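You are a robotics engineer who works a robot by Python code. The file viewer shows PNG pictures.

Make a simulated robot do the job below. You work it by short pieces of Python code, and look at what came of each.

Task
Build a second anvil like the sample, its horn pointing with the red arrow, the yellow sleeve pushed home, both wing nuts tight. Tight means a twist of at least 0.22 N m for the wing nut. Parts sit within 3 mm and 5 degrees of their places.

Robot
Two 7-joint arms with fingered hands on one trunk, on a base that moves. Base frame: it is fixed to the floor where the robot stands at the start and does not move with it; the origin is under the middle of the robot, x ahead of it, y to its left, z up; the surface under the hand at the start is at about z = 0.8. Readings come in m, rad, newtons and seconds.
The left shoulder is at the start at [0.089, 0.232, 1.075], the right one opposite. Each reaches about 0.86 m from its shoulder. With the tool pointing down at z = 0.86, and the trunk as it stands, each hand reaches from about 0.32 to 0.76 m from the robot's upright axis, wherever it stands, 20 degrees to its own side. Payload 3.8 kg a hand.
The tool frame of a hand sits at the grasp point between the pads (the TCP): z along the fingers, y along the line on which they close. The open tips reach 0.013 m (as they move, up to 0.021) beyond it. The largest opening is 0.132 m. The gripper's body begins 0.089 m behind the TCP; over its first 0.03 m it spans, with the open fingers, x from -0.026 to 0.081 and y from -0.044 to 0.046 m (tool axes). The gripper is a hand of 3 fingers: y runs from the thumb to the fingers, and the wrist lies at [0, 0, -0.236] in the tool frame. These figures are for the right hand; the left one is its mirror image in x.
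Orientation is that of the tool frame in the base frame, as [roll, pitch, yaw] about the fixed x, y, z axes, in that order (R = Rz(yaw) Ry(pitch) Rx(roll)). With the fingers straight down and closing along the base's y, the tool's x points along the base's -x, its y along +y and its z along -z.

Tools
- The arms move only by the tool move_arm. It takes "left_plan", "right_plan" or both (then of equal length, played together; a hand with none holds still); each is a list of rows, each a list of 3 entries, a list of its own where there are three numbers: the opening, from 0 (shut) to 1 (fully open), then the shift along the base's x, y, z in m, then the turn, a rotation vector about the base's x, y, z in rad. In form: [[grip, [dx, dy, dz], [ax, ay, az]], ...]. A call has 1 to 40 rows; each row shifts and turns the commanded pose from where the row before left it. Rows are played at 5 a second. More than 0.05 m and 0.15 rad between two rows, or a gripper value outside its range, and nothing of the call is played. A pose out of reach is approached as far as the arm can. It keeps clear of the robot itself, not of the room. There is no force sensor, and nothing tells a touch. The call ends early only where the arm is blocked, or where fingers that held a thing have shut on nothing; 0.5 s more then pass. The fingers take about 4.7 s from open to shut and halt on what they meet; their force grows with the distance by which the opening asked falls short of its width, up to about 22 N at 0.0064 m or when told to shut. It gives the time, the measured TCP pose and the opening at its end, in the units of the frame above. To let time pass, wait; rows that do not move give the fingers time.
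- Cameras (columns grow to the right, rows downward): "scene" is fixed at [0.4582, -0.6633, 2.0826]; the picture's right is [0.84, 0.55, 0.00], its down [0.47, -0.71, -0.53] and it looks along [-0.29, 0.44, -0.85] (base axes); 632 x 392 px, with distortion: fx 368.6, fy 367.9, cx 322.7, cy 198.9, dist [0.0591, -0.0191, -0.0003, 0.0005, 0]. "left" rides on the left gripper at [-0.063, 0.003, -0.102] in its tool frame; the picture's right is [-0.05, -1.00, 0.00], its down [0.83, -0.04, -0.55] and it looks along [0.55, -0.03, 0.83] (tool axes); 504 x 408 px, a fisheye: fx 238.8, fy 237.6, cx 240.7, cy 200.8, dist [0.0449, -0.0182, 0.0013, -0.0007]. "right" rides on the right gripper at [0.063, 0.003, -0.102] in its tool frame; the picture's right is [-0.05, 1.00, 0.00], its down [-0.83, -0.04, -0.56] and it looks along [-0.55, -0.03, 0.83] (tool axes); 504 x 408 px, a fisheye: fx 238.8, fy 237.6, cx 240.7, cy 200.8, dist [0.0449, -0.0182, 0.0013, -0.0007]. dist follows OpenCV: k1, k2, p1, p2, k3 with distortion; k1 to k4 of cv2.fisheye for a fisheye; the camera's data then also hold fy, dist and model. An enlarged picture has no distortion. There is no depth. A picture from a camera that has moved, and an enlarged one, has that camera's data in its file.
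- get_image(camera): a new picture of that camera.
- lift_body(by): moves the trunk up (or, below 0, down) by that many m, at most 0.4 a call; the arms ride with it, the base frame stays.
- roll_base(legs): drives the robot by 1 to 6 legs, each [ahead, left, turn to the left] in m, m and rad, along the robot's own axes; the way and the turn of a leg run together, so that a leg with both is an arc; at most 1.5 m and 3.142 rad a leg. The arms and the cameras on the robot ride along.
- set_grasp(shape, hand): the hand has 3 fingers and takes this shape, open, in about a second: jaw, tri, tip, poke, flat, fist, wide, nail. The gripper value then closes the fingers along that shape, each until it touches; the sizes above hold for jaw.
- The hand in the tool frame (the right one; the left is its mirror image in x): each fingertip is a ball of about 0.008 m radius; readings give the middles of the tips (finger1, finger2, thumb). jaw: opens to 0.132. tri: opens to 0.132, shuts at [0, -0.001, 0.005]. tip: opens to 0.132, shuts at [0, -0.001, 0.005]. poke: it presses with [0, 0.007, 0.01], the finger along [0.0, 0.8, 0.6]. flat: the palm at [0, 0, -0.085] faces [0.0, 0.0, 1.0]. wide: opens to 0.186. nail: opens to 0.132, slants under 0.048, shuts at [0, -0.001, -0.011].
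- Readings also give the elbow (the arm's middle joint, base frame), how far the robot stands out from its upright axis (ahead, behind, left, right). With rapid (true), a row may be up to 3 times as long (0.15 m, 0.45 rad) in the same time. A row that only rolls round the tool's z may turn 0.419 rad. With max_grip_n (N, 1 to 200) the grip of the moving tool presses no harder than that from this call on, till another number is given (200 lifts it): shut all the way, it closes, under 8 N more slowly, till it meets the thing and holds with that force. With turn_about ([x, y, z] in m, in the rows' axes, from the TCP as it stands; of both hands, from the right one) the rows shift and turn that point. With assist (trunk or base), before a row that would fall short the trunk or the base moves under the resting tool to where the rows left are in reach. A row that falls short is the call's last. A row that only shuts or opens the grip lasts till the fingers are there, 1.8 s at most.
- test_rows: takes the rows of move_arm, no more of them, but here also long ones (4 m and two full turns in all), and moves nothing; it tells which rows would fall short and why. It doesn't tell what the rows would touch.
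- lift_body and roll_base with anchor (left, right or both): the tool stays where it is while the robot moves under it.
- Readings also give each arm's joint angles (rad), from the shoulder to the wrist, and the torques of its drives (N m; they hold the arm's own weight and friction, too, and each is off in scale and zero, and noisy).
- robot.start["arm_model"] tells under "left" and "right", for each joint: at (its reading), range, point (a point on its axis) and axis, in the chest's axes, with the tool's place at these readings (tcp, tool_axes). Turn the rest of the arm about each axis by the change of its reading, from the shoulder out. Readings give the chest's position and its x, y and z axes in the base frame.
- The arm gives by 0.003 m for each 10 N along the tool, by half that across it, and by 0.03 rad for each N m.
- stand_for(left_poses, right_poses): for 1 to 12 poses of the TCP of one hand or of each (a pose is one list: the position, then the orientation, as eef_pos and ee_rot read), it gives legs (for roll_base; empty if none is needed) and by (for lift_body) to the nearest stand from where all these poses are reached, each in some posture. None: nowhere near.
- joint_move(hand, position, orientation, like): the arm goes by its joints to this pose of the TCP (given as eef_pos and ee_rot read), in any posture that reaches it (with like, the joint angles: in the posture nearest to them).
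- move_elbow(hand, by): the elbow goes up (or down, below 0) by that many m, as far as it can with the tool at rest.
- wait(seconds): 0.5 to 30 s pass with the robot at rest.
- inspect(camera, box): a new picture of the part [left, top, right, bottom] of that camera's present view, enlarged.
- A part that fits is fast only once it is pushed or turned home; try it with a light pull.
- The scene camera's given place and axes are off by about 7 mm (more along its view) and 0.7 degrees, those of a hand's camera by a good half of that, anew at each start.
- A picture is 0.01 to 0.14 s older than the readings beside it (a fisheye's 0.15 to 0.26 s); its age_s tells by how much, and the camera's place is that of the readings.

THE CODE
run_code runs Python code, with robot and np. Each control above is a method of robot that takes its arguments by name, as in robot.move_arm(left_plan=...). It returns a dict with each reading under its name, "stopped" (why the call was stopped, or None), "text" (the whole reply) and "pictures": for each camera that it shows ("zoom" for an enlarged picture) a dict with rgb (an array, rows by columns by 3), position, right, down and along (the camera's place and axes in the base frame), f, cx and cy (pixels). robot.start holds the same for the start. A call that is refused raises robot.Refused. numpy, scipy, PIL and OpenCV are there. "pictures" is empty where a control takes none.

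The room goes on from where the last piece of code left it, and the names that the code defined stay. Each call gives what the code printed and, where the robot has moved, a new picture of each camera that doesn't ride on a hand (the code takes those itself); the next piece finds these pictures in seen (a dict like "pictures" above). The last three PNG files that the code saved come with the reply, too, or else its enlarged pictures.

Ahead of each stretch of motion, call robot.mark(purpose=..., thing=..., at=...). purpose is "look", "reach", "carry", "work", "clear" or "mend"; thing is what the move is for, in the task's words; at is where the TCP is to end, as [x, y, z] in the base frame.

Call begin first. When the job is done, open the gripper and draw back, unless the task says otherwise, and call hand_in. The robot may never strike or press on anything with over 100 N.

Request:
begin()

```text
The code runs in /workdir/runs/start0.
clock: 0.0
left_eef_pos: [0.4746, 0.3878, 1.1119]
left_ee_rot: [-3.141, 0.0, -3.14]
left_width: 0.1322
left_shape: jaw
left_fingertips: [[-0.012, 0.0739, 0.0051], [0.0122, 0.0751, 0.005], [0.0001, -0.0749, 0.0034]]
left_joint angles: [2.623, 1.59, -1.587, 1.477, -1.176, 2.011, -1.079]
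left_joint torques: [13.22, -4.85, 7.11, -2.34, 0.01, -0.11, 0.02]
left_elbow: [0.2244, 0.4919, 1.2122]
right_eef_pos: [0.3676, -0.0529, 1.0395]
right_ee_rot: [-3.14, -0.001, 3.14]
right_width: 0.1321
right_shape: jaw
right_fingertips: [[0.0119, 0.0739, 0.0051], [-0.012, 0.0741, 0.0053], [0.0003, -0.0748, 0.0041]]
right_joint angles: [2.203, 0.871, -0.88, 1.981, 2.026, -1.934, 0.171]
right_joint torques: [10.83, 3.76, 4.18, -2.68, -0.06, 0.15, 0.11]
right_elbow: [0.3874, -0.3271, 1.1609]
trunk travel left (down, up): [-0.358, 0.123]
robot x, y, heading: [0.0029, -0.0023, 0.002]
stands out: [0.562, 0.28, 0.559, 0.396]
chest position: [0.0458, 0.0002, 1.0578]
chest axes: [[0.8799, 0.0, -0.4752], [0.0, 1.0, 0.0], [0.4752, 0.0, 0.8799]]
at 0 s; pictures: scene
```

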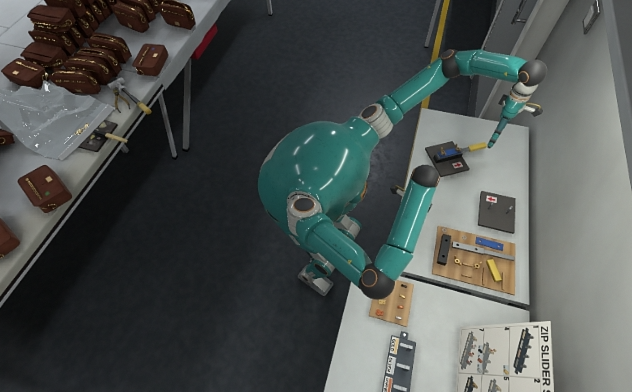

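```python
print(robot.start.keys())
print(robot.start['text'])
from PIL import Image
def save(p,name,s=1):
    im=Image.fromarray(p['rgb'].astype(np.uint8))
    if s!=1: im=im.resize((int(im.width*s),int(im.height*s)),Image.LANCZOS)
    im.save(name)
Z={}
for n,b in dict(sample=[415,125,495,185],base=[465,182,535,242],parts=[425,215,525,300]).items():
    r=robot.inspect(camera='scene',box=b); Z[n]=r['pictures']['zoom']; save(Z[n],n+'.png')
    print({k:(v.shape if k=='rgb' else v) for k,v in Z[n].items()})
print(r['text'])
```

```text
dict_keys(['stopped', 'text', 'clock', 'left_eef_pos', 'left_ee_rot', 'left_width', 'left_shape', 'left_fingertips', 'left_joint angles', 'left_joint torques', 'left_elbow', 'right_eef_pos', 'right_ee_rot', 'right_width', 'right_shape', 'right_fingertips', 'right_joint angles', 'right_joint torques', 'right_elbow', 'trunk travel left (down, up)', 'robot x, y, heading', 'stands out', 'chest position', 'chest axes', 'pictures', 'arm_model'])
clock: 0.0
left_eef_pos: [0.4746, 0.3878, 1.1119]
left_ee_rot: [-3.141, 0.0, -3.14]
left_width: 0.1322
left_shape: jaw
left_fingertips: [[-0.012, 0.0739, 0.0051], [0.0122, 0.0751, 0.005], [0.0001, -0.0749, 0.0034]]
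left_joint angles: [2.623, 1.59, -1.587, 1.477, -1.176, 2.011, -1.079]
left_joint torques: [13.22, -4.85, 7.11, -2.34, 0.01, -0.11, 0.02]
left_elbow: [0.2244, 0.4919, 1.2122]
right_eef_pos: [0.3676, -0.0529, 1.0395]
right_ee_rot: [-3.14, -0.001, 3.14]
right_width: 0.1321
right_shape: jaw
right_fingertips: [[0.0119, 0.0739, 0.0051], [-0.012, 0.0741, 0.0053], [0.0003, -0.0748, 0.0041]]
right_joint angles: [2.203, 0.871, -0.88, 1.981, 2.026, -1.934, 0.171]
right_joint torques: [10.83, 3.76, 4.18, -2.68, -0.06, 0.15, 0.11]
right_elbow: [0.3874, -0.3271, 1.1609]
trunk travel left (down, up): [-0.358, 0.123]
robot x, y, heading: [0.0029, -0.0023, 0.002]
stands out: [0.562, 0.28, 0.559, 0.396]
chest position: [0.0458, 0.0002, 1.0578]
chest axes: [[0.8799, 0.0, -0.4752], [0.0, 1.0, 0.0], [0.4752, 0.0, 0.8799]]
{'position': array([ 0.4582, -0.6633,  2.0826]), 'right': array([0.8365, 0.548 , 0.    ]), 'down': array([ 0.4653, -0.7104, -0.528 ]), 'along': array([-0.2893,  0.4417, -0.8492]), 'f': 2399.4, 'cx': -536.5, 'cy': 478.7, 'age_s': 0.096, 'rgb': (389, 632, 3)}
{'position': array([ 0.4582, -0.6633,  2.0826]), 'right': array([0.8365, 0.548 , 0.    ]), 'down': array([ 0.4653, -0.7104, -0.528 ]), 'along': array([-0.2893,  0.4417, -0.8492]), 'f': 2409.1, 'cx': -826.5, 'cy': 109.6, 'age_s': 0.096, 'rgb': (389, 632, 3)}
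{'position': array([ 0.4582, -0.6633,  2.0826]), 'right': array([0.8365, 0.548 , 0.    ]), 'down': array([ 0.4653, -0.7104, -0.528 ]), 'along': array([-0.2893,  0.4417, -0.8492]), 'f': 1698.1, 'cx': -376.1, 'cy': -73.4, 'age_s': 0.096, 'rgb': (389, 632, 3)}
4.61 times; it has an f, cx and cy of its own
at 0 s; pictures: sample.png, base.png, parts.png
```

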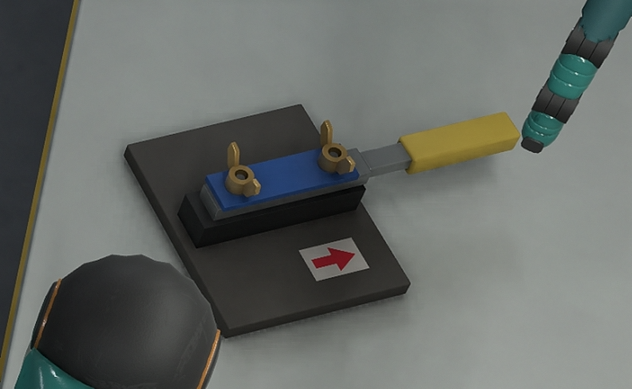

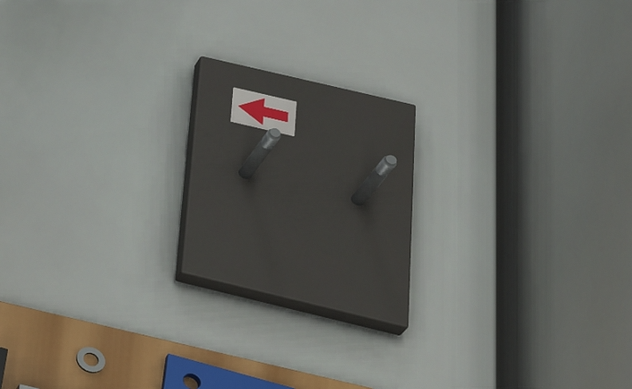

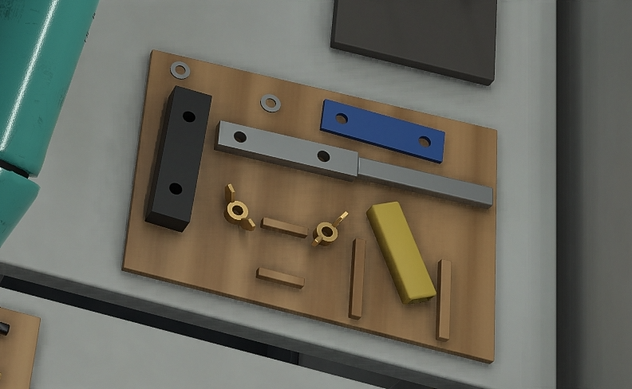

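```python
for c in ['left','right']:
    r=robot.get_image(camera=c); p=r['pictures'][c]; Z[c+'0']=p; save(p,c+'.png',2)
    print({k:(v.shape if k=='rgb' else v) for k,v in p.items()})
print(robot.start['arm_model'])
print({k:(v.shape if k=='rgb' else v) for k,v in robot.start['pictures']['scene'].items()})
r=robot.inspect(camera='scene',box=[436,136,472,166]); save(r['pictures']['zoom'],'z.png',2); print(r['text'])
```

```text
{'position': array([0.539 , 0.3934, 1.2145]), 'right': array([ 5.330e-02, -9.986e-01, -7.000e-04]), 'down': array([-0.8307, -0.0447,  0.555 ]), 'along': array([-0.5543, -0.0291, -0.8318]), 'f': 238.8, 'cx': 240.7, 'cy': 200.8, 'fy': 237.6, 'dist': array([ 0.0449, -0.0182,  0.0013, -0.0007]), 'model': 'fisheye', 'age_s': 0.188, 'rgb': (408, 504, 3)}
{'position': array([ 0.3048, -0.0498,  1.1417]), 'right': array([ 5.290e-02,  9.986e-01, -2.000e-04]), 'down': array([ 0.8305, -0.0438,  0.5553]), 'along': array([ 0.5545, -0.0295, -0.8317]), 'f': 238.8, 'cx': 240.7, 'cy': 200.8, 'fy': 237.6, 'dist': array([ 0.0449, -0.0182,  0.0013, -0.0007]), 'model': 'fisheye', 'age_s': 0.24, 'rgb': (408, 504, 3)}
{'left': {'at': [2.62323, 1.59017, -1.58581, 1.47637, -1.17565, 2.00992, -1.07844], 'range': [[-1.15192, 2.96706], [-0.40143, 2.56563], [-2.56563, 2.56563], [0.03491, 2.51327], [-2.86234, 2.86234], [-2.00713, 2.00713], [-3.00197, 3.00197]], 'point': [[0.02, 0.1739, 0.0], [0.0301, 0.2316, 0.0364], [0.0434, 0.3136, 0.0861], [0.0888, 0.4896, 0.223], [0.1391, 0.4753, 0.3079], [0.2403, 0.389, 0.4604], [0.2664, 0.3889, 0.4121]], 'axis': [[0.0, -0.9553, -0.2955], [-0.8686, -0.1464, 0.4734], [-0.1372, -0.8469, -0.5138], [0.8614, 0.1541, -0.4841], [-0.4999, 0.4268, -0.7536], [0.4151, 0.8818, 0.2241], [-0.4755, 0.0003, 0.8797]], 'slides': [False, False, False, False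, False, False, False], 'tcp': [0.3526, 0.3889, 0.2525], 'tool_axes': [[-0.8797, -0.0012, -0.4755], [-0.0009, 1.0, -0.0008], [0.4755, -0.0003, -0.8797]]}, 'right': {'at': [2.20226, 0.87127, -0.87877, 1.98043, 2.02598, -1.93417, 0.17069], 'range': [[-1.15192, 2.96706], [-0.40143, 2.56563], [-2.56563, 2.56563], [0.03491, 2.51327], [-2.86234, 2.86234], [-2.00713, 2.00713], [-3.00197, 3.00197]], 'point': [[0.02, -0.1739, 0.0], [0.0365, -0.2333, 0.031], [0.1021, -0.2691, 0.0923], [0.2542, -0.3276, 0.2513], [0.2428, -0.24, 0.2975], [0.1806, -0.0536, 0.3458], [0.2067, -0.0535, 0.2974]], 'axis': [[0.0, -0.9553, 0.2955], [0.5904, -0.2385, -0.7711], [0.679, -0.3698, 0.6342], [-0.733, -0.3893, 0.5578], [-0.3076, 0.9211, 0.2386], [0.8672, 0.1682, 0.4687], [0.4754, 0.0007, -0.8798]], 'slides': [False, False, False, False, False, False, False], 'tcp': [0.2929, -0.0534, 0.1379], 'tool_axes': [[-0.8798, 0.0016, -0.4754], [0.0011, 1.0, 0.0014], [0.4754, 0.0007, -0.8798]]}}
{'position': array([ 0.4582, -0.6633,  2.0826]), 'right': array([0.8365, 0.548 , 0.    ]), 'down': array([ 0.4653, -0.7104, -0.528 ]), 'along': array([-0.2893,  0.4417, -0.8492]), 'f': 368.6, 'cx': 322.7, 'cy': 198.9, 'fy': 367.9, 'dist': array([ 0.0591, -0.0191, -0.0003,  0.0005,  0.    ]), 'model': 'radial', 'age_s': 0.096, 'rgb': (392, 632, 3)}
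13.00 times; it has an f, cx and cy of its own
at 0 s; pictures: left.png, right.png, z.png
```

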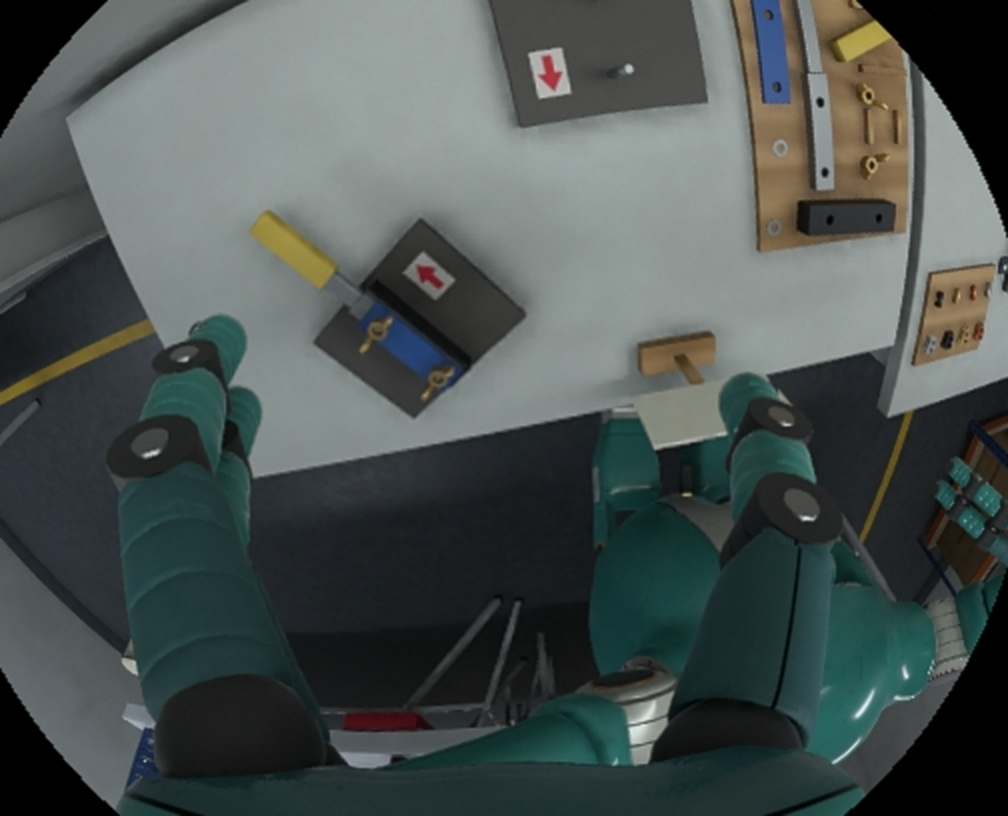

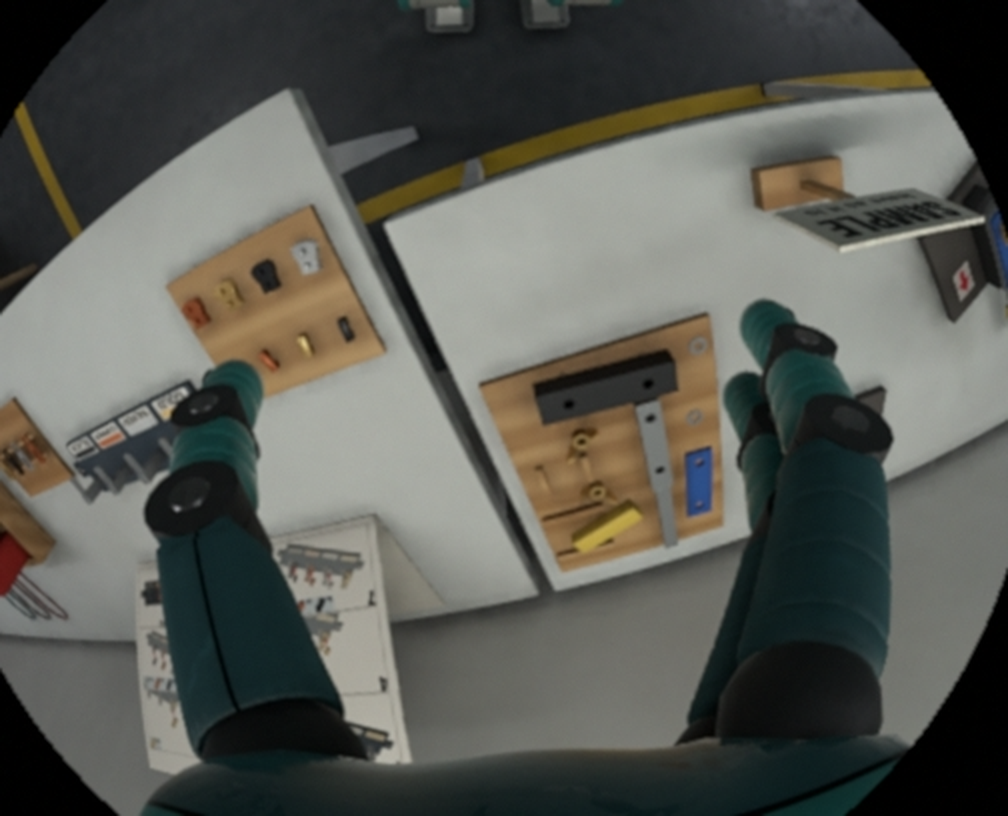

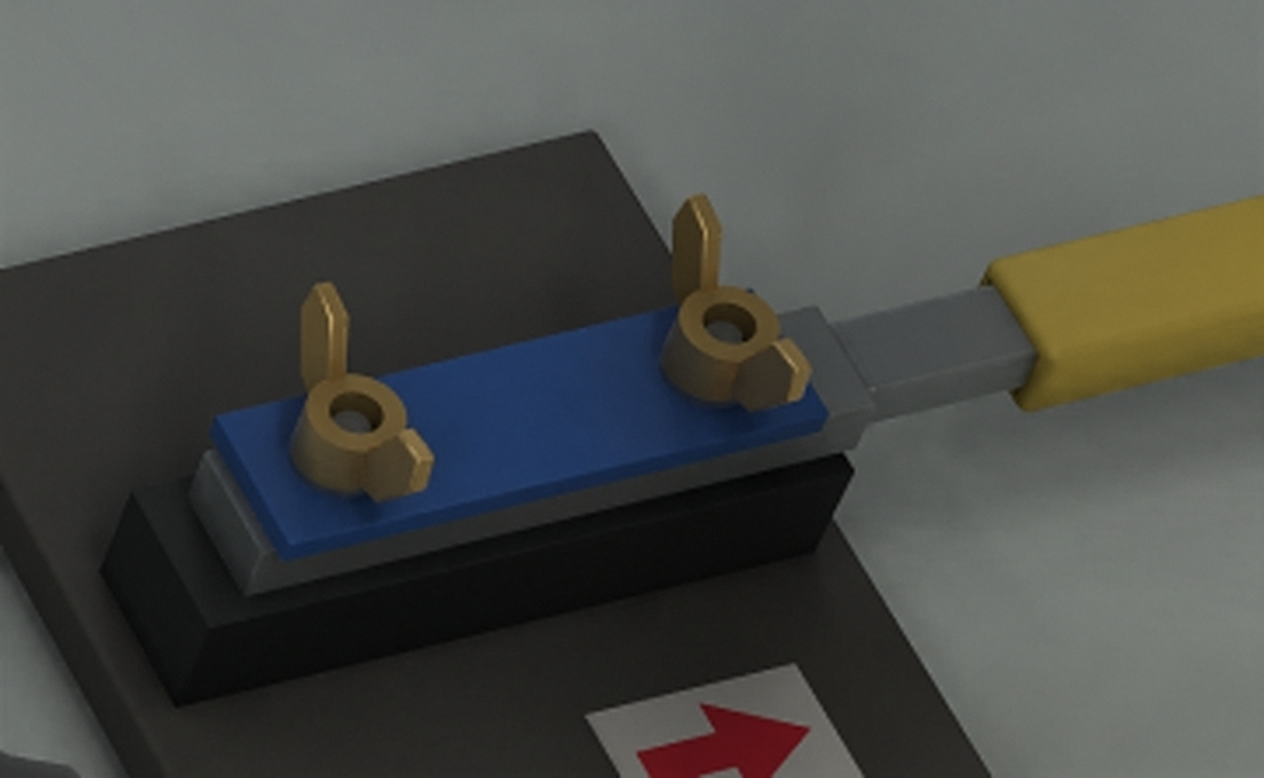

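```python
def insp(cam,box,name,s=2):
    r=robot.inspect(camera=cam,box=box); p=r['pictures']['zoom']; Z[name]=p; save(p,name+'.png',s)
    print(name,{k:(v.shape if k=='rgb' else v) for k,v in p.items()})
    return p
insp('left',[115,95,275,215],'L_sample')
insp('left',[360,0,470,135],'L_parts')
insp('left',[240,0,360,75],'L_base');
```

```text
L_sample {'position': array([0.539 , 0.3934, 1.2145]), 'right': array([ 5.330e-02, -9.986e-01, -7.000e-04]), 'down': array([-0.8307, -0.0447,  0.555 ]), 'along': array([-0.5543, -0.0291, -0.8318]), 'f': 656.2, 'cx': 403.1, 'cy': 401.1, 'age_s': 0.188, 'rgb': (504, 504, 3)}
L_parts {'position': array([0.539 , 0.3934, 1.2145]), 'right': array([ 5.330e-02, -9.986e-01, -7.000e-04]), 'down': array([-0.8307, -0.0447,  0.555 ]), 'along': array([-0.5543, -0.0291, -0.8318]), 'f': 274.3, 'cx': -84.3, 'cy': 588.0, 'age_s': 0.188, 'rgb': (504, 504, 3)}
L_base {'position': array([0.539 , 0.3934, 1.2145]), 'right': array([ 5.330e-02, -9.986e-01, -7.000e-04]), 'down': array([-0.8307, -0.0447,  0.555 ]), 'along': array([-0.5543, -0.0291, -0.8318]), 'f': 695.1, 'cx': 2.4, 'cy': 876.8, 'age_s': 0.188, 'rgb': (504, 504, 3)}
at 0 s; pictures: L_sample.png, L_parts.png, L_base.png
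```

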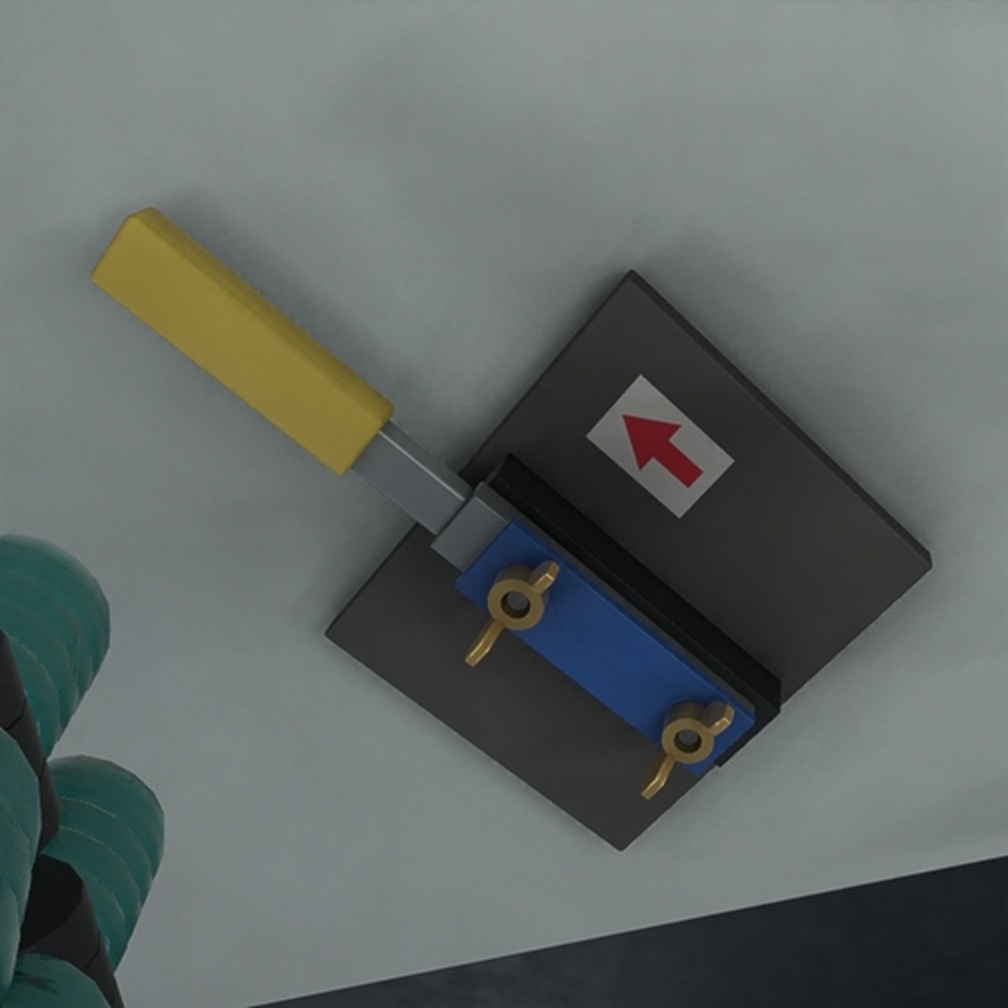

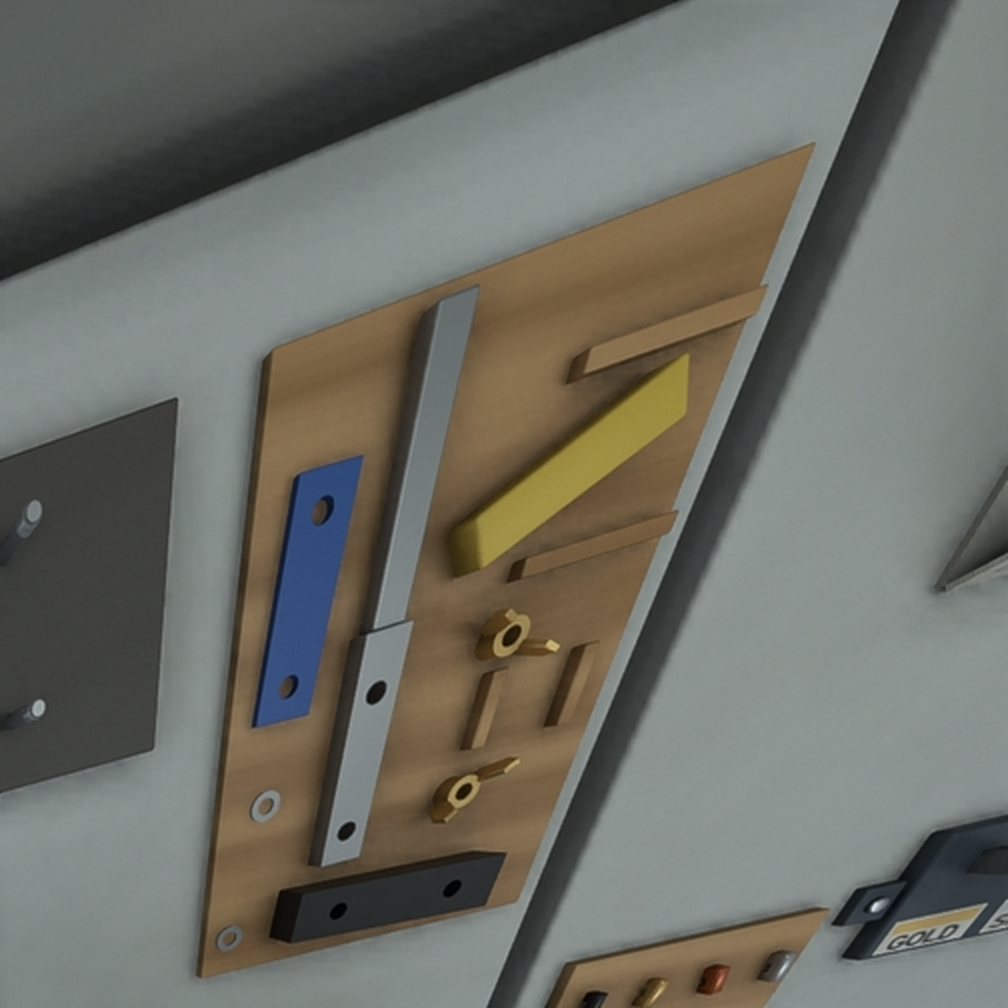

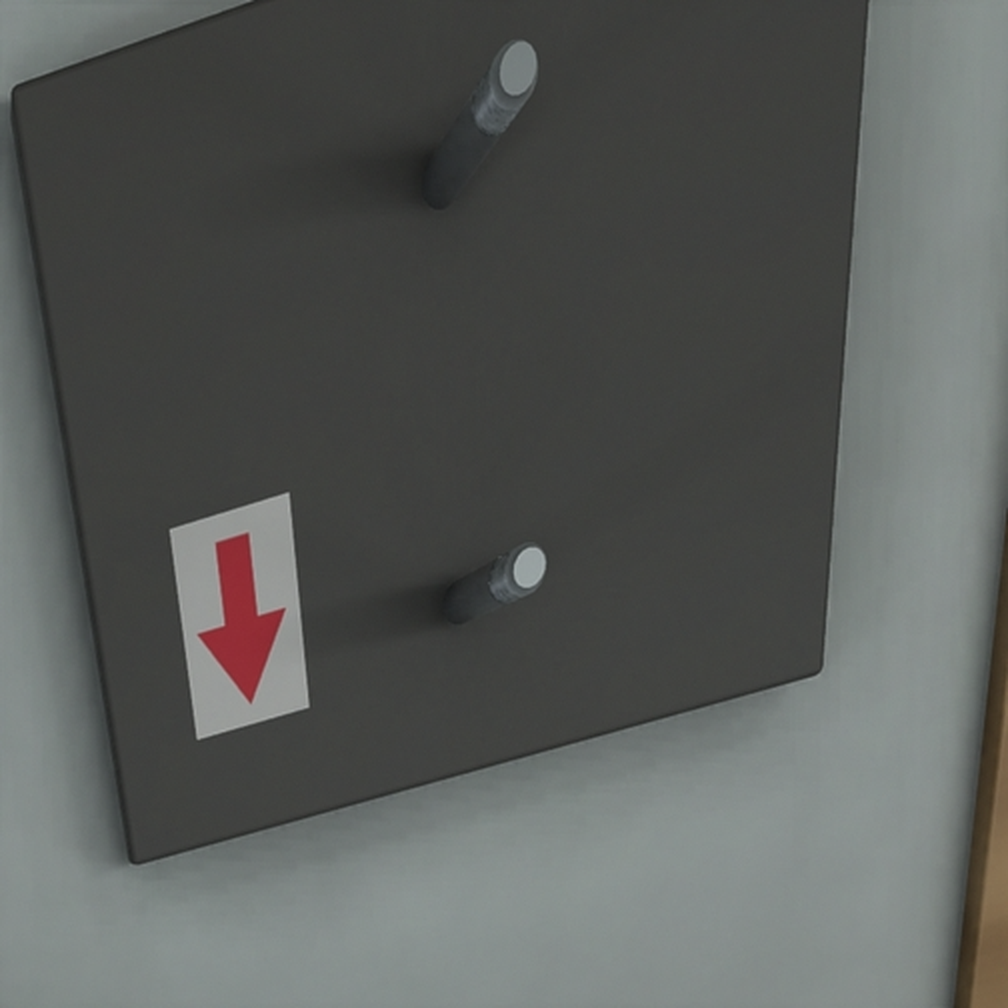

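```python
insp('right',[230,145,380,295],'R_parts')
insp('scene',[430,222,490,282],'S_p1')
insp('scene',[462,232,522,296],'S_p2');
```

```text
R_parts {'position': array([ 0.3048, -0.0498,  1.1417]), 'right': array([ 5.290e-02,  9.986e-01, -2.000e-04]), 'down': array([ 0.8305, -0.0438,  0.5553]), 'along': array([ 0.5545, -0.0295, -0.8317]), 'f': 686.5, 'cx': 32.2, 'cy': 182.9, 'age_s': 0.24, 'rgb': (504, 504, 3)}
S_p1 {'position': array([ 0.4582, -0.6633,  2.0826]), 'right': array([0.8365, 0.548 , 0.    ]), 'down': array([ 0.4653, -0.7104, -0.528 ]), 'along': array([-0.2893,  0.4417, -0.8492]), 'f': 2402.6, 'cx': -570.0, 'cy': -149.6, 'age_s': 0.096, 'rgb': (389, 632, 3)}
S_p2 {'position': array([ 0.4582, -0.6633,  2.0826]), 'right': array([0.8365, 0.548 , 0.    ]), 'down': array([ 0.4653, -0.7104, -0.528 ]), 'along': array([-0.2893,  0.4417, -0.8492]), 'f': 2262.0, 'cx': -708.1, 'cy': -200.8, 'age_s': 0.096, 'rgb': (389, 632, 3)}
at 0 s; pictures: R_parts.png, S_p1.png, S_p2.png
```

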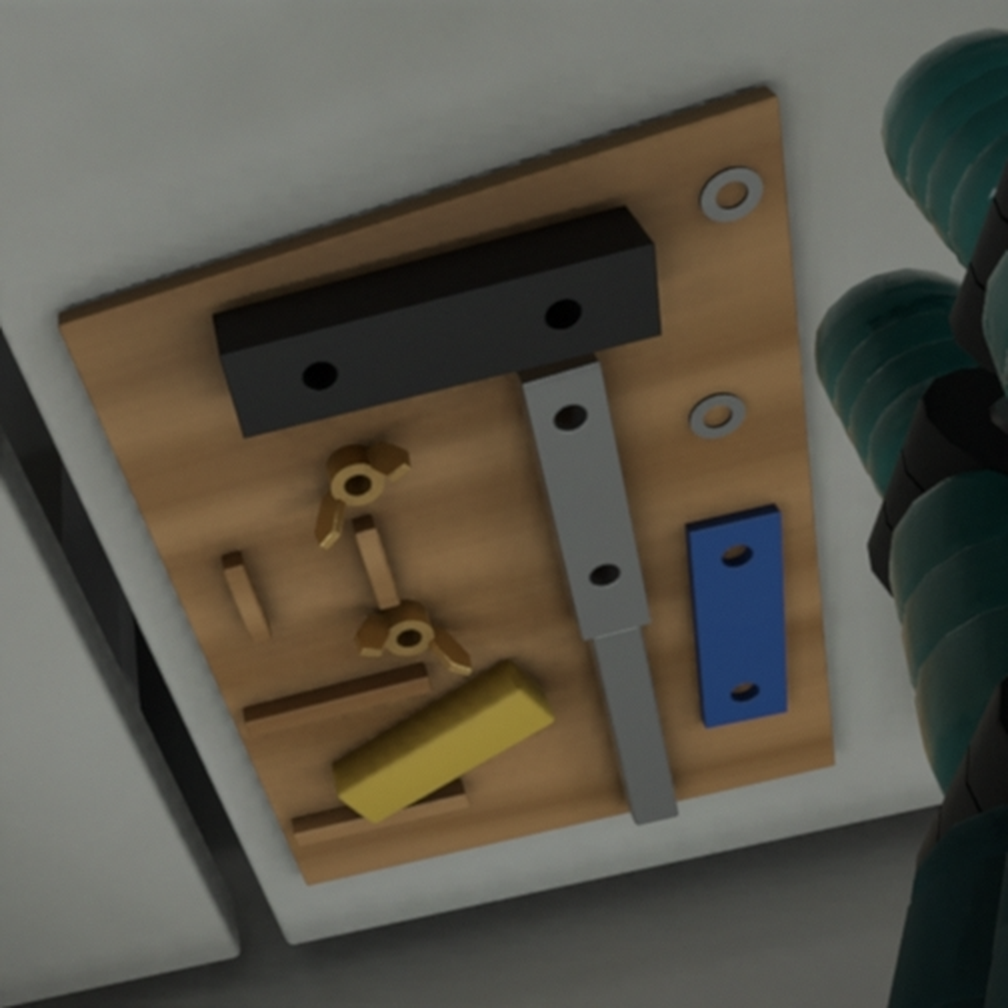

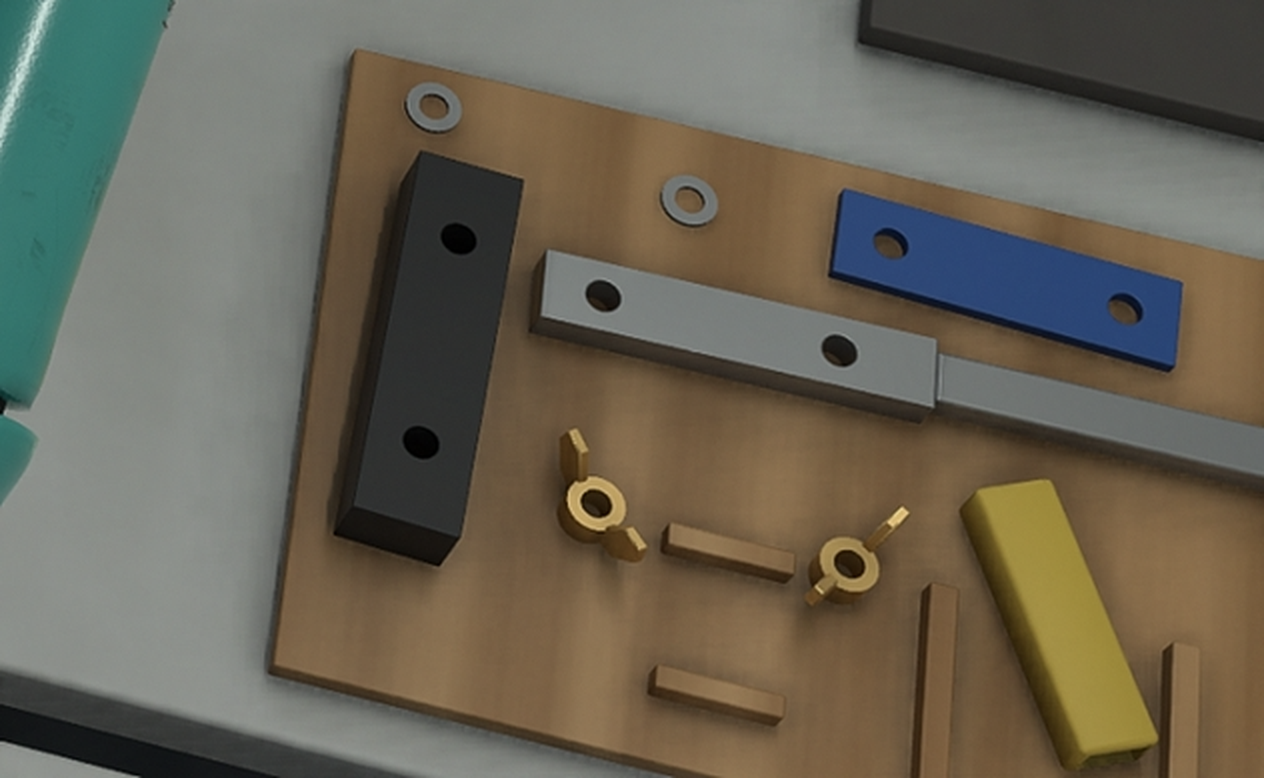

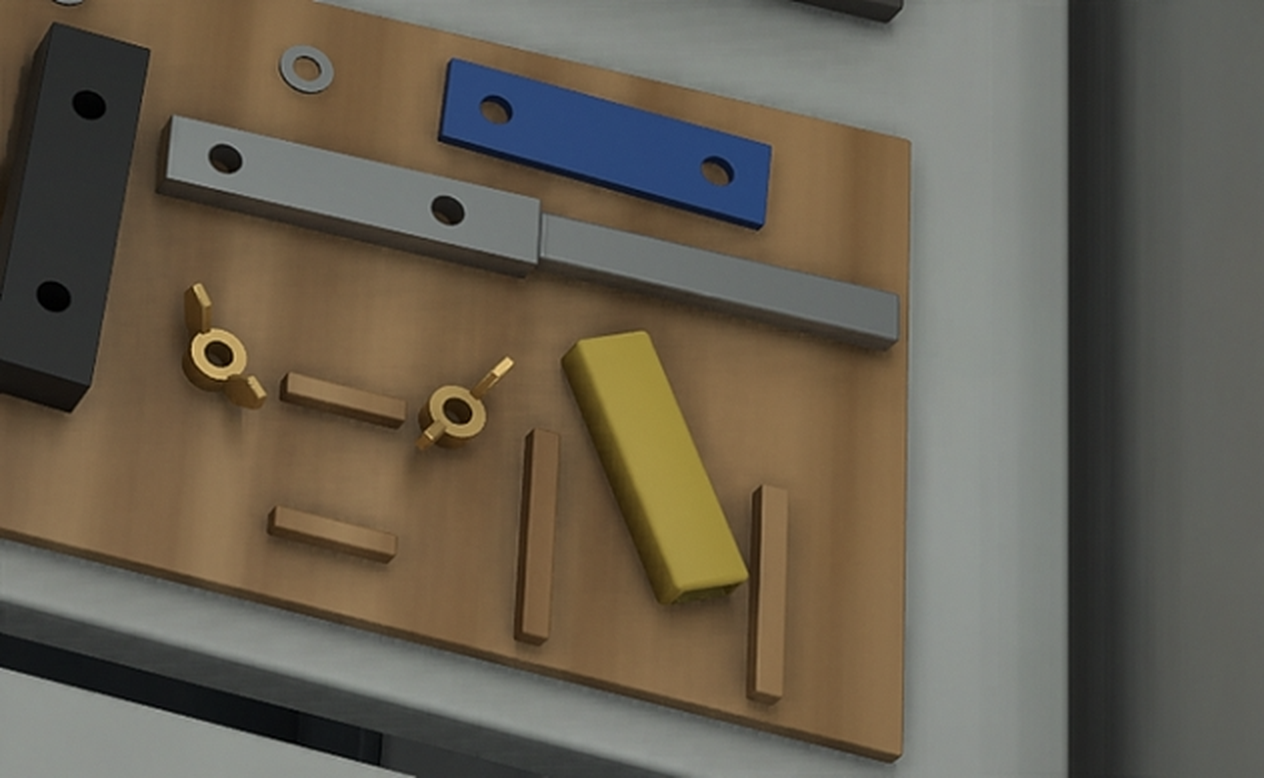

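```python
import cv2
from scipy.spatial.transform import Rotation as Rot
from scipy.optimize import least_squares
np.set_printoptions(precision=4,suppress=True,linewidth=160)
def camR(p):
    M=np.array([p['right'],p['down'],p['along']]).T
    U,_,Vt=np.linalg.svd(M); return U@Vt
CAL={'scene':np.zeros(6),'left':np.zeros(6),'right':np.zeros(6)}  # mount corrections in camera frame: dt, drot
def pose(p,cal=None):
    c=(cal or CAL)[p['cam']]
    R=camR(p); return np.array(p['position'])+R@c[:3], R@Rot.from_rotvec(c[3:]).as_matrix()
def proj(p,X,cal=None):
    t,R=pose(p,cal); Y=(np.atleast_2d(X)-t)@R
    if p.get('model')=='fisheye':
        r=np.hypot(Y[:,0],Y[:,1]); th=np.arctan2(r,Y[:,2]); k=p['dist']
        d=th*(1+k[0]*th**2+k[1]*th**4+k[2]*th**6+k[3]*th**8)/np.maximum(r,1e-9)
        return np.c_[p['f']*Y[:,0]*d+p['cx'],p['fy']*Y[:,1]*d+p['cy']]
    x=Y[:,0]/Y[:,2]; y=Y[:,1]/Y[:,2]
    if p.get('model')=='radial':
        k=p['dist']; r2=x*x+y*y; d=1+k[0]*r2+k[1]*r2*r2
        x,y=x*d+2*k[2]*x*y+k[3]*(r2+2*x*x), y*d+k[2]*(r2+2*y*y)+2*k[3]*x*y
        return np.c_[p['f']*x+p['cx'],p['fy']*y+p['cy']]
    return np.c_[p['f']*x+p['cx'],p['f']*y+p['cy']]
def ray(p,uv,cal=None):
    t,R=pose(p,cal); d=R@np.array([(uv[0]-p['cx'])/p['f'],(uv[1]-p['cy'])/p['f'],1]); return t,d/np.linalg.norm(d)
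def h2(uv): return (np.array(uv,float)+0.5)/2-0.5
def onz(n,uv,z):
    t,d=ray(Z[n],h2(uv)); return t+d*(z-t[2])/d[2]
for n in Z: Z[n]['cam']='left' if n[0] in 'Ll' else 'right' if n[0] in 'Rr' else 'scene'
def insp(cam,box,name,s=2):
    r=robot.inspect(camera=cam,box=[int(round(b)) for b in box]); p=r['pictures']['zoom']; p['cam']=cam; Z[name]=p
    if s: save(p,name+'.png',s)
    return p
save(Z['base'],'base.png',2); save(Z['sample'],'sample.png',2)
insp('right',[365,60,503,170],'R_sign');
```

```text
at 0 s; pictures: base.png, sample.png, R_sign.png
```

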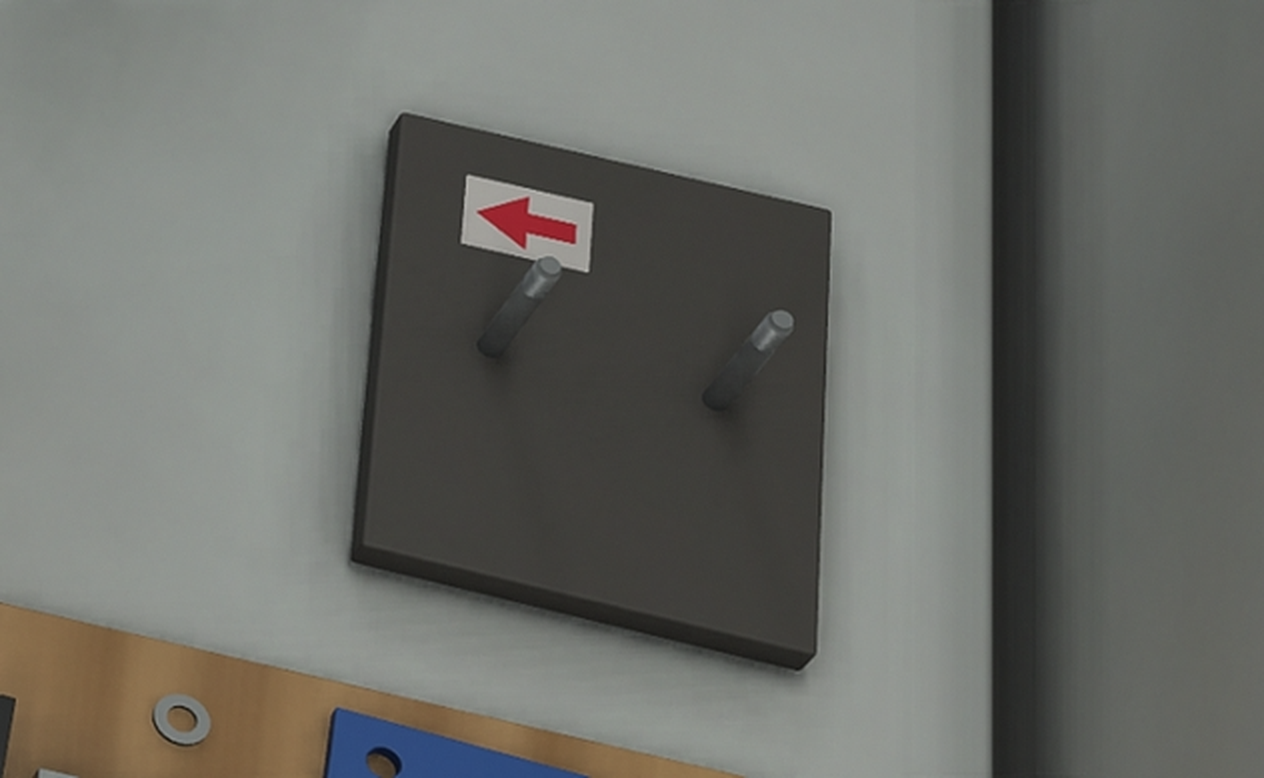

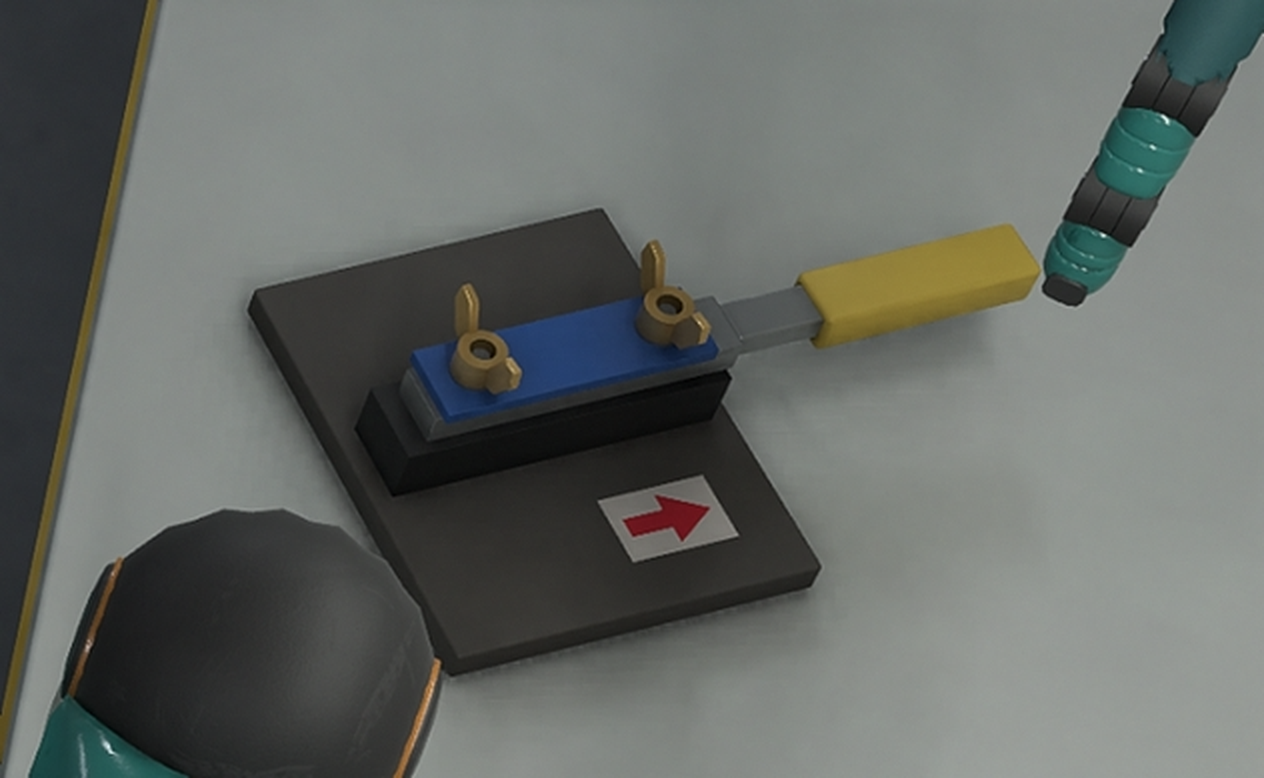

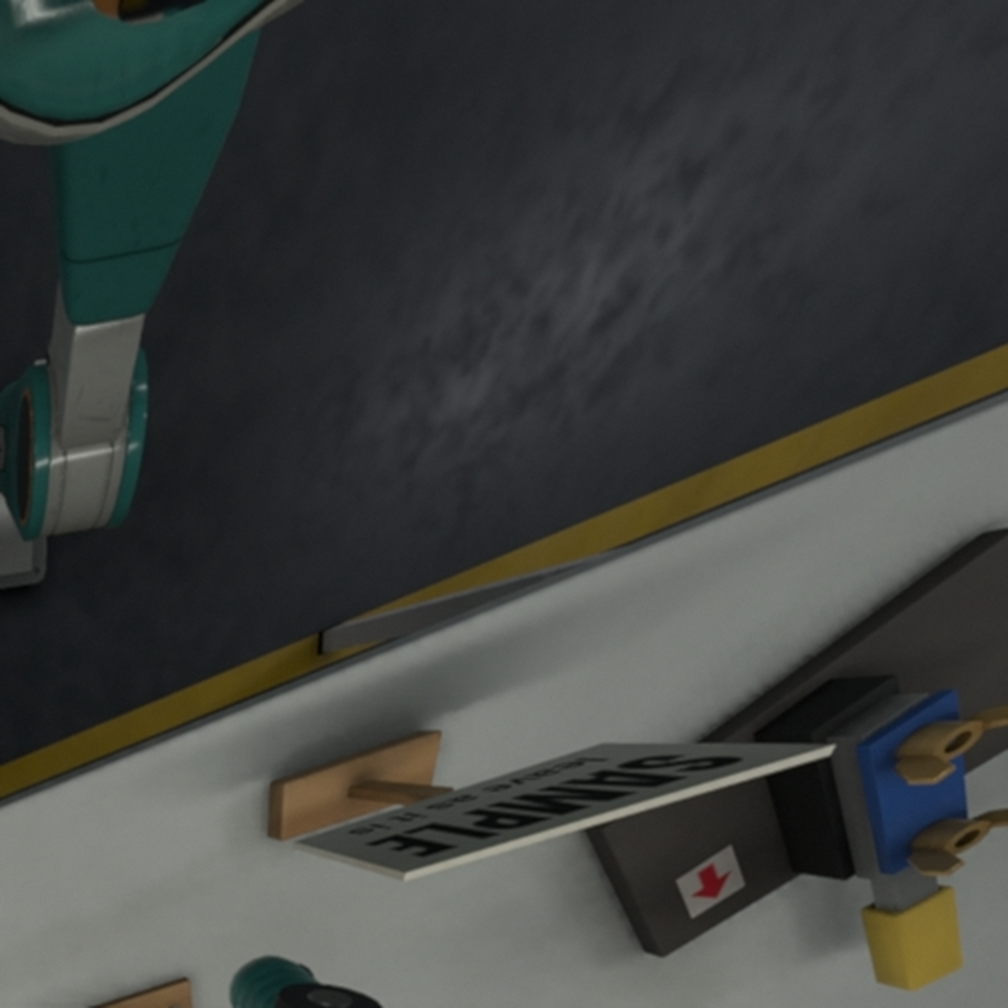

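```python
OBS={
'blkA':[('L_parts',338,910),('R_parts',563,314),('S_p1',459,238)],
'blkB':[('L_parts',452,888),('R_parts',320,375),('S_p1',421,442)],
'barE':[('L_parts',346,831),('R_parts',570,417),('S_p1',603,295)],
'barI':[('L_parts',376,691),('R_parts',604,574),('S_p1',840,350)],
'bluN':[('L_parts',289,686),('R_parts',737,554),('S_p1',891,243)],
'bluF':[('L_parts',323,510),('R_parts',744,691),('S_p1',1125,309)],
'nut1':[('L_parts',464,790),('R_parts',358,484),('S_p1',596,503)],
'nut2':[('L_parts',511,635),('R_parts',409,637),('S_p1',850,564)],
'w1':[('L_parts',229,938),('R_parts',732,194),('S_p1',434,107)],
'w2':[('L_parts',265,805),('R_parts',718,415),('S_p1',690,201)],
'brd1':[('L_parts',202,977),('R_parts',777,97),('S_p1',356,49)],
'brd2':[('L_parts',272,352),('R_parts',835,765),('S_p2',911,141)],
'brd3':[('L_parts',815,143),('R_parts',308,884),('S_p2',902,755)],
'brd4':[('L_parts',517,903),('R_parts',60,324),('S_p1',272,668)],
'studF':[('L_base',519,67),('base',782,320)],
'studN':[('L_base',530,566),('base',549,266)],
'studFb':[('L_base',441,186),('base',716,397)],
'studNb':[('L_base',460,603),('base',491,345)],
'bs1':[('L_base',135,862),('base',402,114)],
'bs2':[('L_base',17,91),('base',831,211)],
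'bs3':[('L_parts',177,398),('base',815,654)],
'bs4':[('L_base',822,672),('base',364,544)],
'ar1':[('L_base',197,740),('base',467,175)],
'ar2':[('L_base',170,529),('base',594,203)],
'ar3':[('L_base',289,492),('base',589,272)],
'ar4':[('L_base',309,707),('base',461,243)],
'sb1':[('L_sample',631,272),('sample',821,567),('R_sign',662,954)],
'sb2':[('L_sample',326,634),('sample',602,208)],
'sb3':[('L_sample',621,851),('sample',256,290)],
'sb4':[('L_sample',931,566),('sample',459,657)],
'sar1':[('L_sample',641,375),('sample',739,536),('R_sign',693,918)],
'sar2':[('L_sample',586,435),('sample',703,475),('R_sign',746,885)],
'sar3':[('L_sample',681,518),('sample',598,501),('R_sign',732,845)],
'sar4':[('L_sample',735,461),('sample',634,562),('R_sign',676,881)],
'snutH':[('L_sample',516,603),('sample',671,303),('R_sign',968,838)],
'snutT':[('L_sample',688,740),('sample',483,348),('R_sign',958,741)],
'sbl1':[('L_sample',456,585),('sample',684,288)],
'sbl2':[('L_sample',510,524),('sample',719,346)],
'sbl3':[('L_sample',754,719),('sample',449,413)],
'sbl4':[('L_sample',700,775),('sample',414,352)],
'blc1':[('L_parts',299,895),('R_parts',661,333),('S_p1',523,180)],
'blc2':[('L_parts',291,942),('R_parts',653,244),('S_p1',421,152)],
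'blc3':[('L_parts',487,904),('R_parts',221,353),('S_p1',354,508)],
'blc4':[('L_parts',506,853),('R_parts',246,437),('S_p1',460,538)],
'brc1':[('L_parts',323,866),('R_parts',598,362),('S_p1',548,250)],
'brc2':[('L_parts',359,858),('R_parts',523,382),('S_p1',540,316)],
'brc3':[('L_parts',413,621),('R_parts',585,638),('S_p1',934,406)],
'brc4':[('L_parts',365,634),('R_parts',649,623),('S_p1',937,339)],
'hrn1':[('L_parts',441,301),('R_parts',677,815),('S_p2',898,295)],
'hrn2':[('L_parts',479,286),('R_parts',636,824),('S_p2',897,341)],
'bu1':[('L_parts',256,727),('R_parts',780,512),('S_p1',844,189)],
'bu2':[('L_parts',307,715),('R_parts',690,530),('S_p1',833,270)],
'bu3':[('L_parts',364,455),('R_parts',706,727),('S_p1',1176,363)],
'bu4':[('L_parts',300,475),('R_parts',787,711),('S_p1',1183,282)],
}
def tri(obs,cal=None):
    A=np.zeros((3,3)); b=np.zeros(3)
    for n,u,v in obs:
        t,d=ray(Z[n],h2((u,v)),cal); M=np.eye(3)-np.outer(d,d); A+=M; b+=M@t
    return np.linalg.solve(A,b)
LEVEL=[['brd1','brd2','brd3','brd4'],['bs1','bs2','bs3','bs4','sb1','sb2','sb3','sb4','studFb','studNb'],['ar1','ar2','ar3','ar4','sar1','sar2','sar3','sar4'],['blkA','blkB','blc1','blc2','blc3','blc4'],['barE','barI','brc1','brc2','brc3','brc4'],['bluN','bluF','bu1','bu2','bu3','bu4'],['nut1','nut2'],['studF','studN'],['w1','w2'],['snutH','snutT']]
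def BA(OBS,verbose=True):
    names=list(OBS); X0=np.array([tri(OBS[n]) for n in names]); cams=['scene','left','right']
    sig={'scene':[.005,.005,.008,.008,.008,.008],'left':[.0025]*3+[.005]*3,'right':[.0025]*3+[.005]*3}
    def res(x):
        cal={c:x[6*i:6*i+6] for i,c in enumerate(cams)}; X=x[18:].reshape(-1,3); out=[]
        by={}
        for i,n in enumerate(names):
            for im,u,v in OBS[n]: by.setdefault(im,[]).append((i,u,v))
        for im,l in by.items():
            l=np.array(l); out.append(((proj(Z[im],X[l[:,0].astype(int)],cal)-h2(l[:,1:]))/0.5).ravel())
        for g in LEVEL:
            z=np.array([X[names.index(n),2] for n in g if n in names]); out.append((z-z.mean())/0.0002)
        for c in cams: out.append(cal[c]/sig[c])
        return np.concatenate(out)
    s=least_squares(res,np.r_[np.concatenate([CAL[c] for c in cams]),X0.ravel()],loss='soft_l1',x_scale=1e-3)
    cal={c:s.x[6*i:6*i+6] for i,c in enumerate(cams)}; P=dict(zip(names,s.x[18:].reshape(-1,3)))
    print('rms',np.sqrt(np.mean(s.fun**2)),'max',np.abs(s.fun).max()); print(cal)
    return cal,P
cal,P=BA(OBS); CAL.update(cal)
for n in P: print(n,P[n])
def da(a,b):
    d=P[b]-P[a]; return round(np.linalg.norm(d)*1000,1), round(np.degrees(np.arctan2(d[1],d[0])),1)
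for a,b in [('blkA','blkB'),('barE','barI'),('bluN','bluF'),('studN','studF'),('snutT','snutH'),('blc1','blc2'),('blc2','blc3'),('brc1','brc2'),('brc2','brc3'),('hrn1','hrn2'),('brc4','hrn1'),('bu1','bu2'),('bu2','bu3'),('bs1','bs2'),('bs2','bs3')]: print(a,b,da(a,b))
```

```text
rms 0.7138490008271865 max 4.223031884928105
{'scene': array([ 0.0015, -0.0009,  0.004 , -0.003 , -0.0092,  0.0086]), 'left': array([-0.0014, -0.0001,  0.0005,  0.0044,  0.0012,  0.0013]), 'right': array([-0.0023,  0.0006, -0.0004, -0.0049,  0.0042,  0.0044])}
blkA [0.505  0.0719 0.8318]
blkB [0.521  0.0082 0.8319]
barE [0.5467 0.0831 0.8223]
barI [0.6093 0.1031 0.8222]
bluN [0.6101 0.1473 0.8151]
bluF [0.6735 0.1635 0.8151]
nut1 [0.5696 0.0238 0.8204]
nut2 [0.6351 0.0447 0.8204]
w1 [0.4825 0.1197 0.8114]
w2 [0.557  0.1315 0.8114]
brd1 [0.4557 0.126  0.81  ]
brd2 [0.7202 0.2086 0.8099]
brd3 [0.7793 0.0198 0.81  ]
brd4 [ 0.5143 -0.0632  0.8099]
studF [0.6505 0.3141 0.8639]
studN [0.5874 0.2955 0.8639]
studFb [0.6496 0.3146 0.8163]
studNb [0.5871 0.2961 0.8163]
bs1 [0.535  0.3626 0.8161]
bs2 [0.6577 0.3984 0.8162]
bs3 [0.7023 0.2475 0.8162]
bs4 [0.5795 0.2112 0.8162]
ar1 [0.5595 0.351  0.8169]
ar2 [0.5959 0.3616 0.8169]
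ar3 [0.6032 0.3369 0.8169]
ar4 [0.5669 0.3262 0.8169]
sb1 [0.4545 0.4404 0.8162]
sb2 [0.3353 0.5446 0.8162]
sb3 [0.2514 0.4484 0.8163]
sb4 [0.3703 0.3449 0.8162]
sar1 [0.427  0.4379 0.817 ]
sar2 [0.4078 0.455  0.8169]
sar3 [0.3829 0.4262 0.8171]
sar4 [0.4024 0.4094 0.817 ]
snutH [0.3745 0.4695 0.8678]
snutT [0.3312 0.4199 0.8678]
sbl1 [0.3746 0.4887 0.8569]
sbl2 [0.3938 0.4718 0.8566]
sbl3 [0.3319 0.4002 0.8552]
sbl4 [0.3119 0.4167 0.8568]
blc1 [0.5127 0.0992 0.8317]
blc2 [0.4849 0.0918 0.8318]
blc3 [ 0.5132 -0.0194  0.8317]
blc4 [ 0.5412 -0.0119  0.8318]
brc1 [0.528  0.0879 0.8223]
brc2 [0.5339 0.0676 0.8222]
brc3 [0.6373 0.1012 0.8222]
brc4 [0.631  0.1212 0.8222]
hrn1 [0.7309 0.1495 0.8212]
hrn2 [0.7355 0.1357 0.8206]
bu1 [0.5926 0.1567 0.8151]
bu2 [0.5991 0.1304 0.815 ]
bu3 [0.6913 0.1543 0.8152]
bu4 [0.6842 0.1806 0.8151]
blkA blkB (np.float64(65.7), np.float64(-75.9))
barE barI (np.float64(65.7), np.float64(17.8))
bluN bluF (np.float64(65.4), np.float64(14.3))
studN studF (np.float64(65.8), np.float64(16.4))
snutT snutH (np.float64(65.8), np.float64(48.8))
blc1 blc2 (np.float64(28.8), np.float64(-165.1))
blc2 blc3 (np.float64(114.7), np.float64(-75.8))
brc1 brc2 (np.float64(21.1), np.float64(-73.7))
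brc2 brc3 (np.float64(108.7), np.float64(18.0))
hrn1 hrn2 (np.float64(14.6), np.float64(-71.5))
brc4 hrn1 (np.float64(103.9), np.float64(15.8))
bu1 bu2 (np.float64(27.0), np.float64(-76.0))
bu2 bu3 (np.float64(95.2), np.float64(14.5))
bs1 bs2 (np.float64(127.8), np.float64(16.2))
bs2 bs3 (np.float64(157.3), np.float64(-73.5))
at 0 s; pictures: none, as the robot has not moved
```

```python
S0=robot.start['pictures']['scene']; S0['cam']='scene'
def full(cam):
    if cam=='scene': return S0
    p=robot.get_image(camera=cam)['pictures'][cam]; p['cam']=cam; return p
def zoomat(cam,X,half,name,s=2,gamma=None,f=None):
    f=f or full(cam); u,v=proj(f,X)[0]; H,W=f['rgb'].shape[:2]
    p=insp(cam,[max(0,u-half),max(0,v-half),min(W,u+half),min(H,v+half)],name,0)
    if s:
        q=dict(p)
        if gamma: q['rgb']=255*(p['rgb']/255.)**gamma
        save(q,name+'.png',s)
    return p
c=(P['snutH']+P['snutT'])/2-[0,0,0.025]
zoomat('right',P['snutT']-[0,0,0.025],22,'R_s',gamma=0.55)
zoomat('left',c,36,'L_s',gamma=0.55)
zoomat('scene',c,12,'S_s',gamma=0.55);
```

```text
at 0 s; pictures: R_s.png, L_s.png, S_s.png
```

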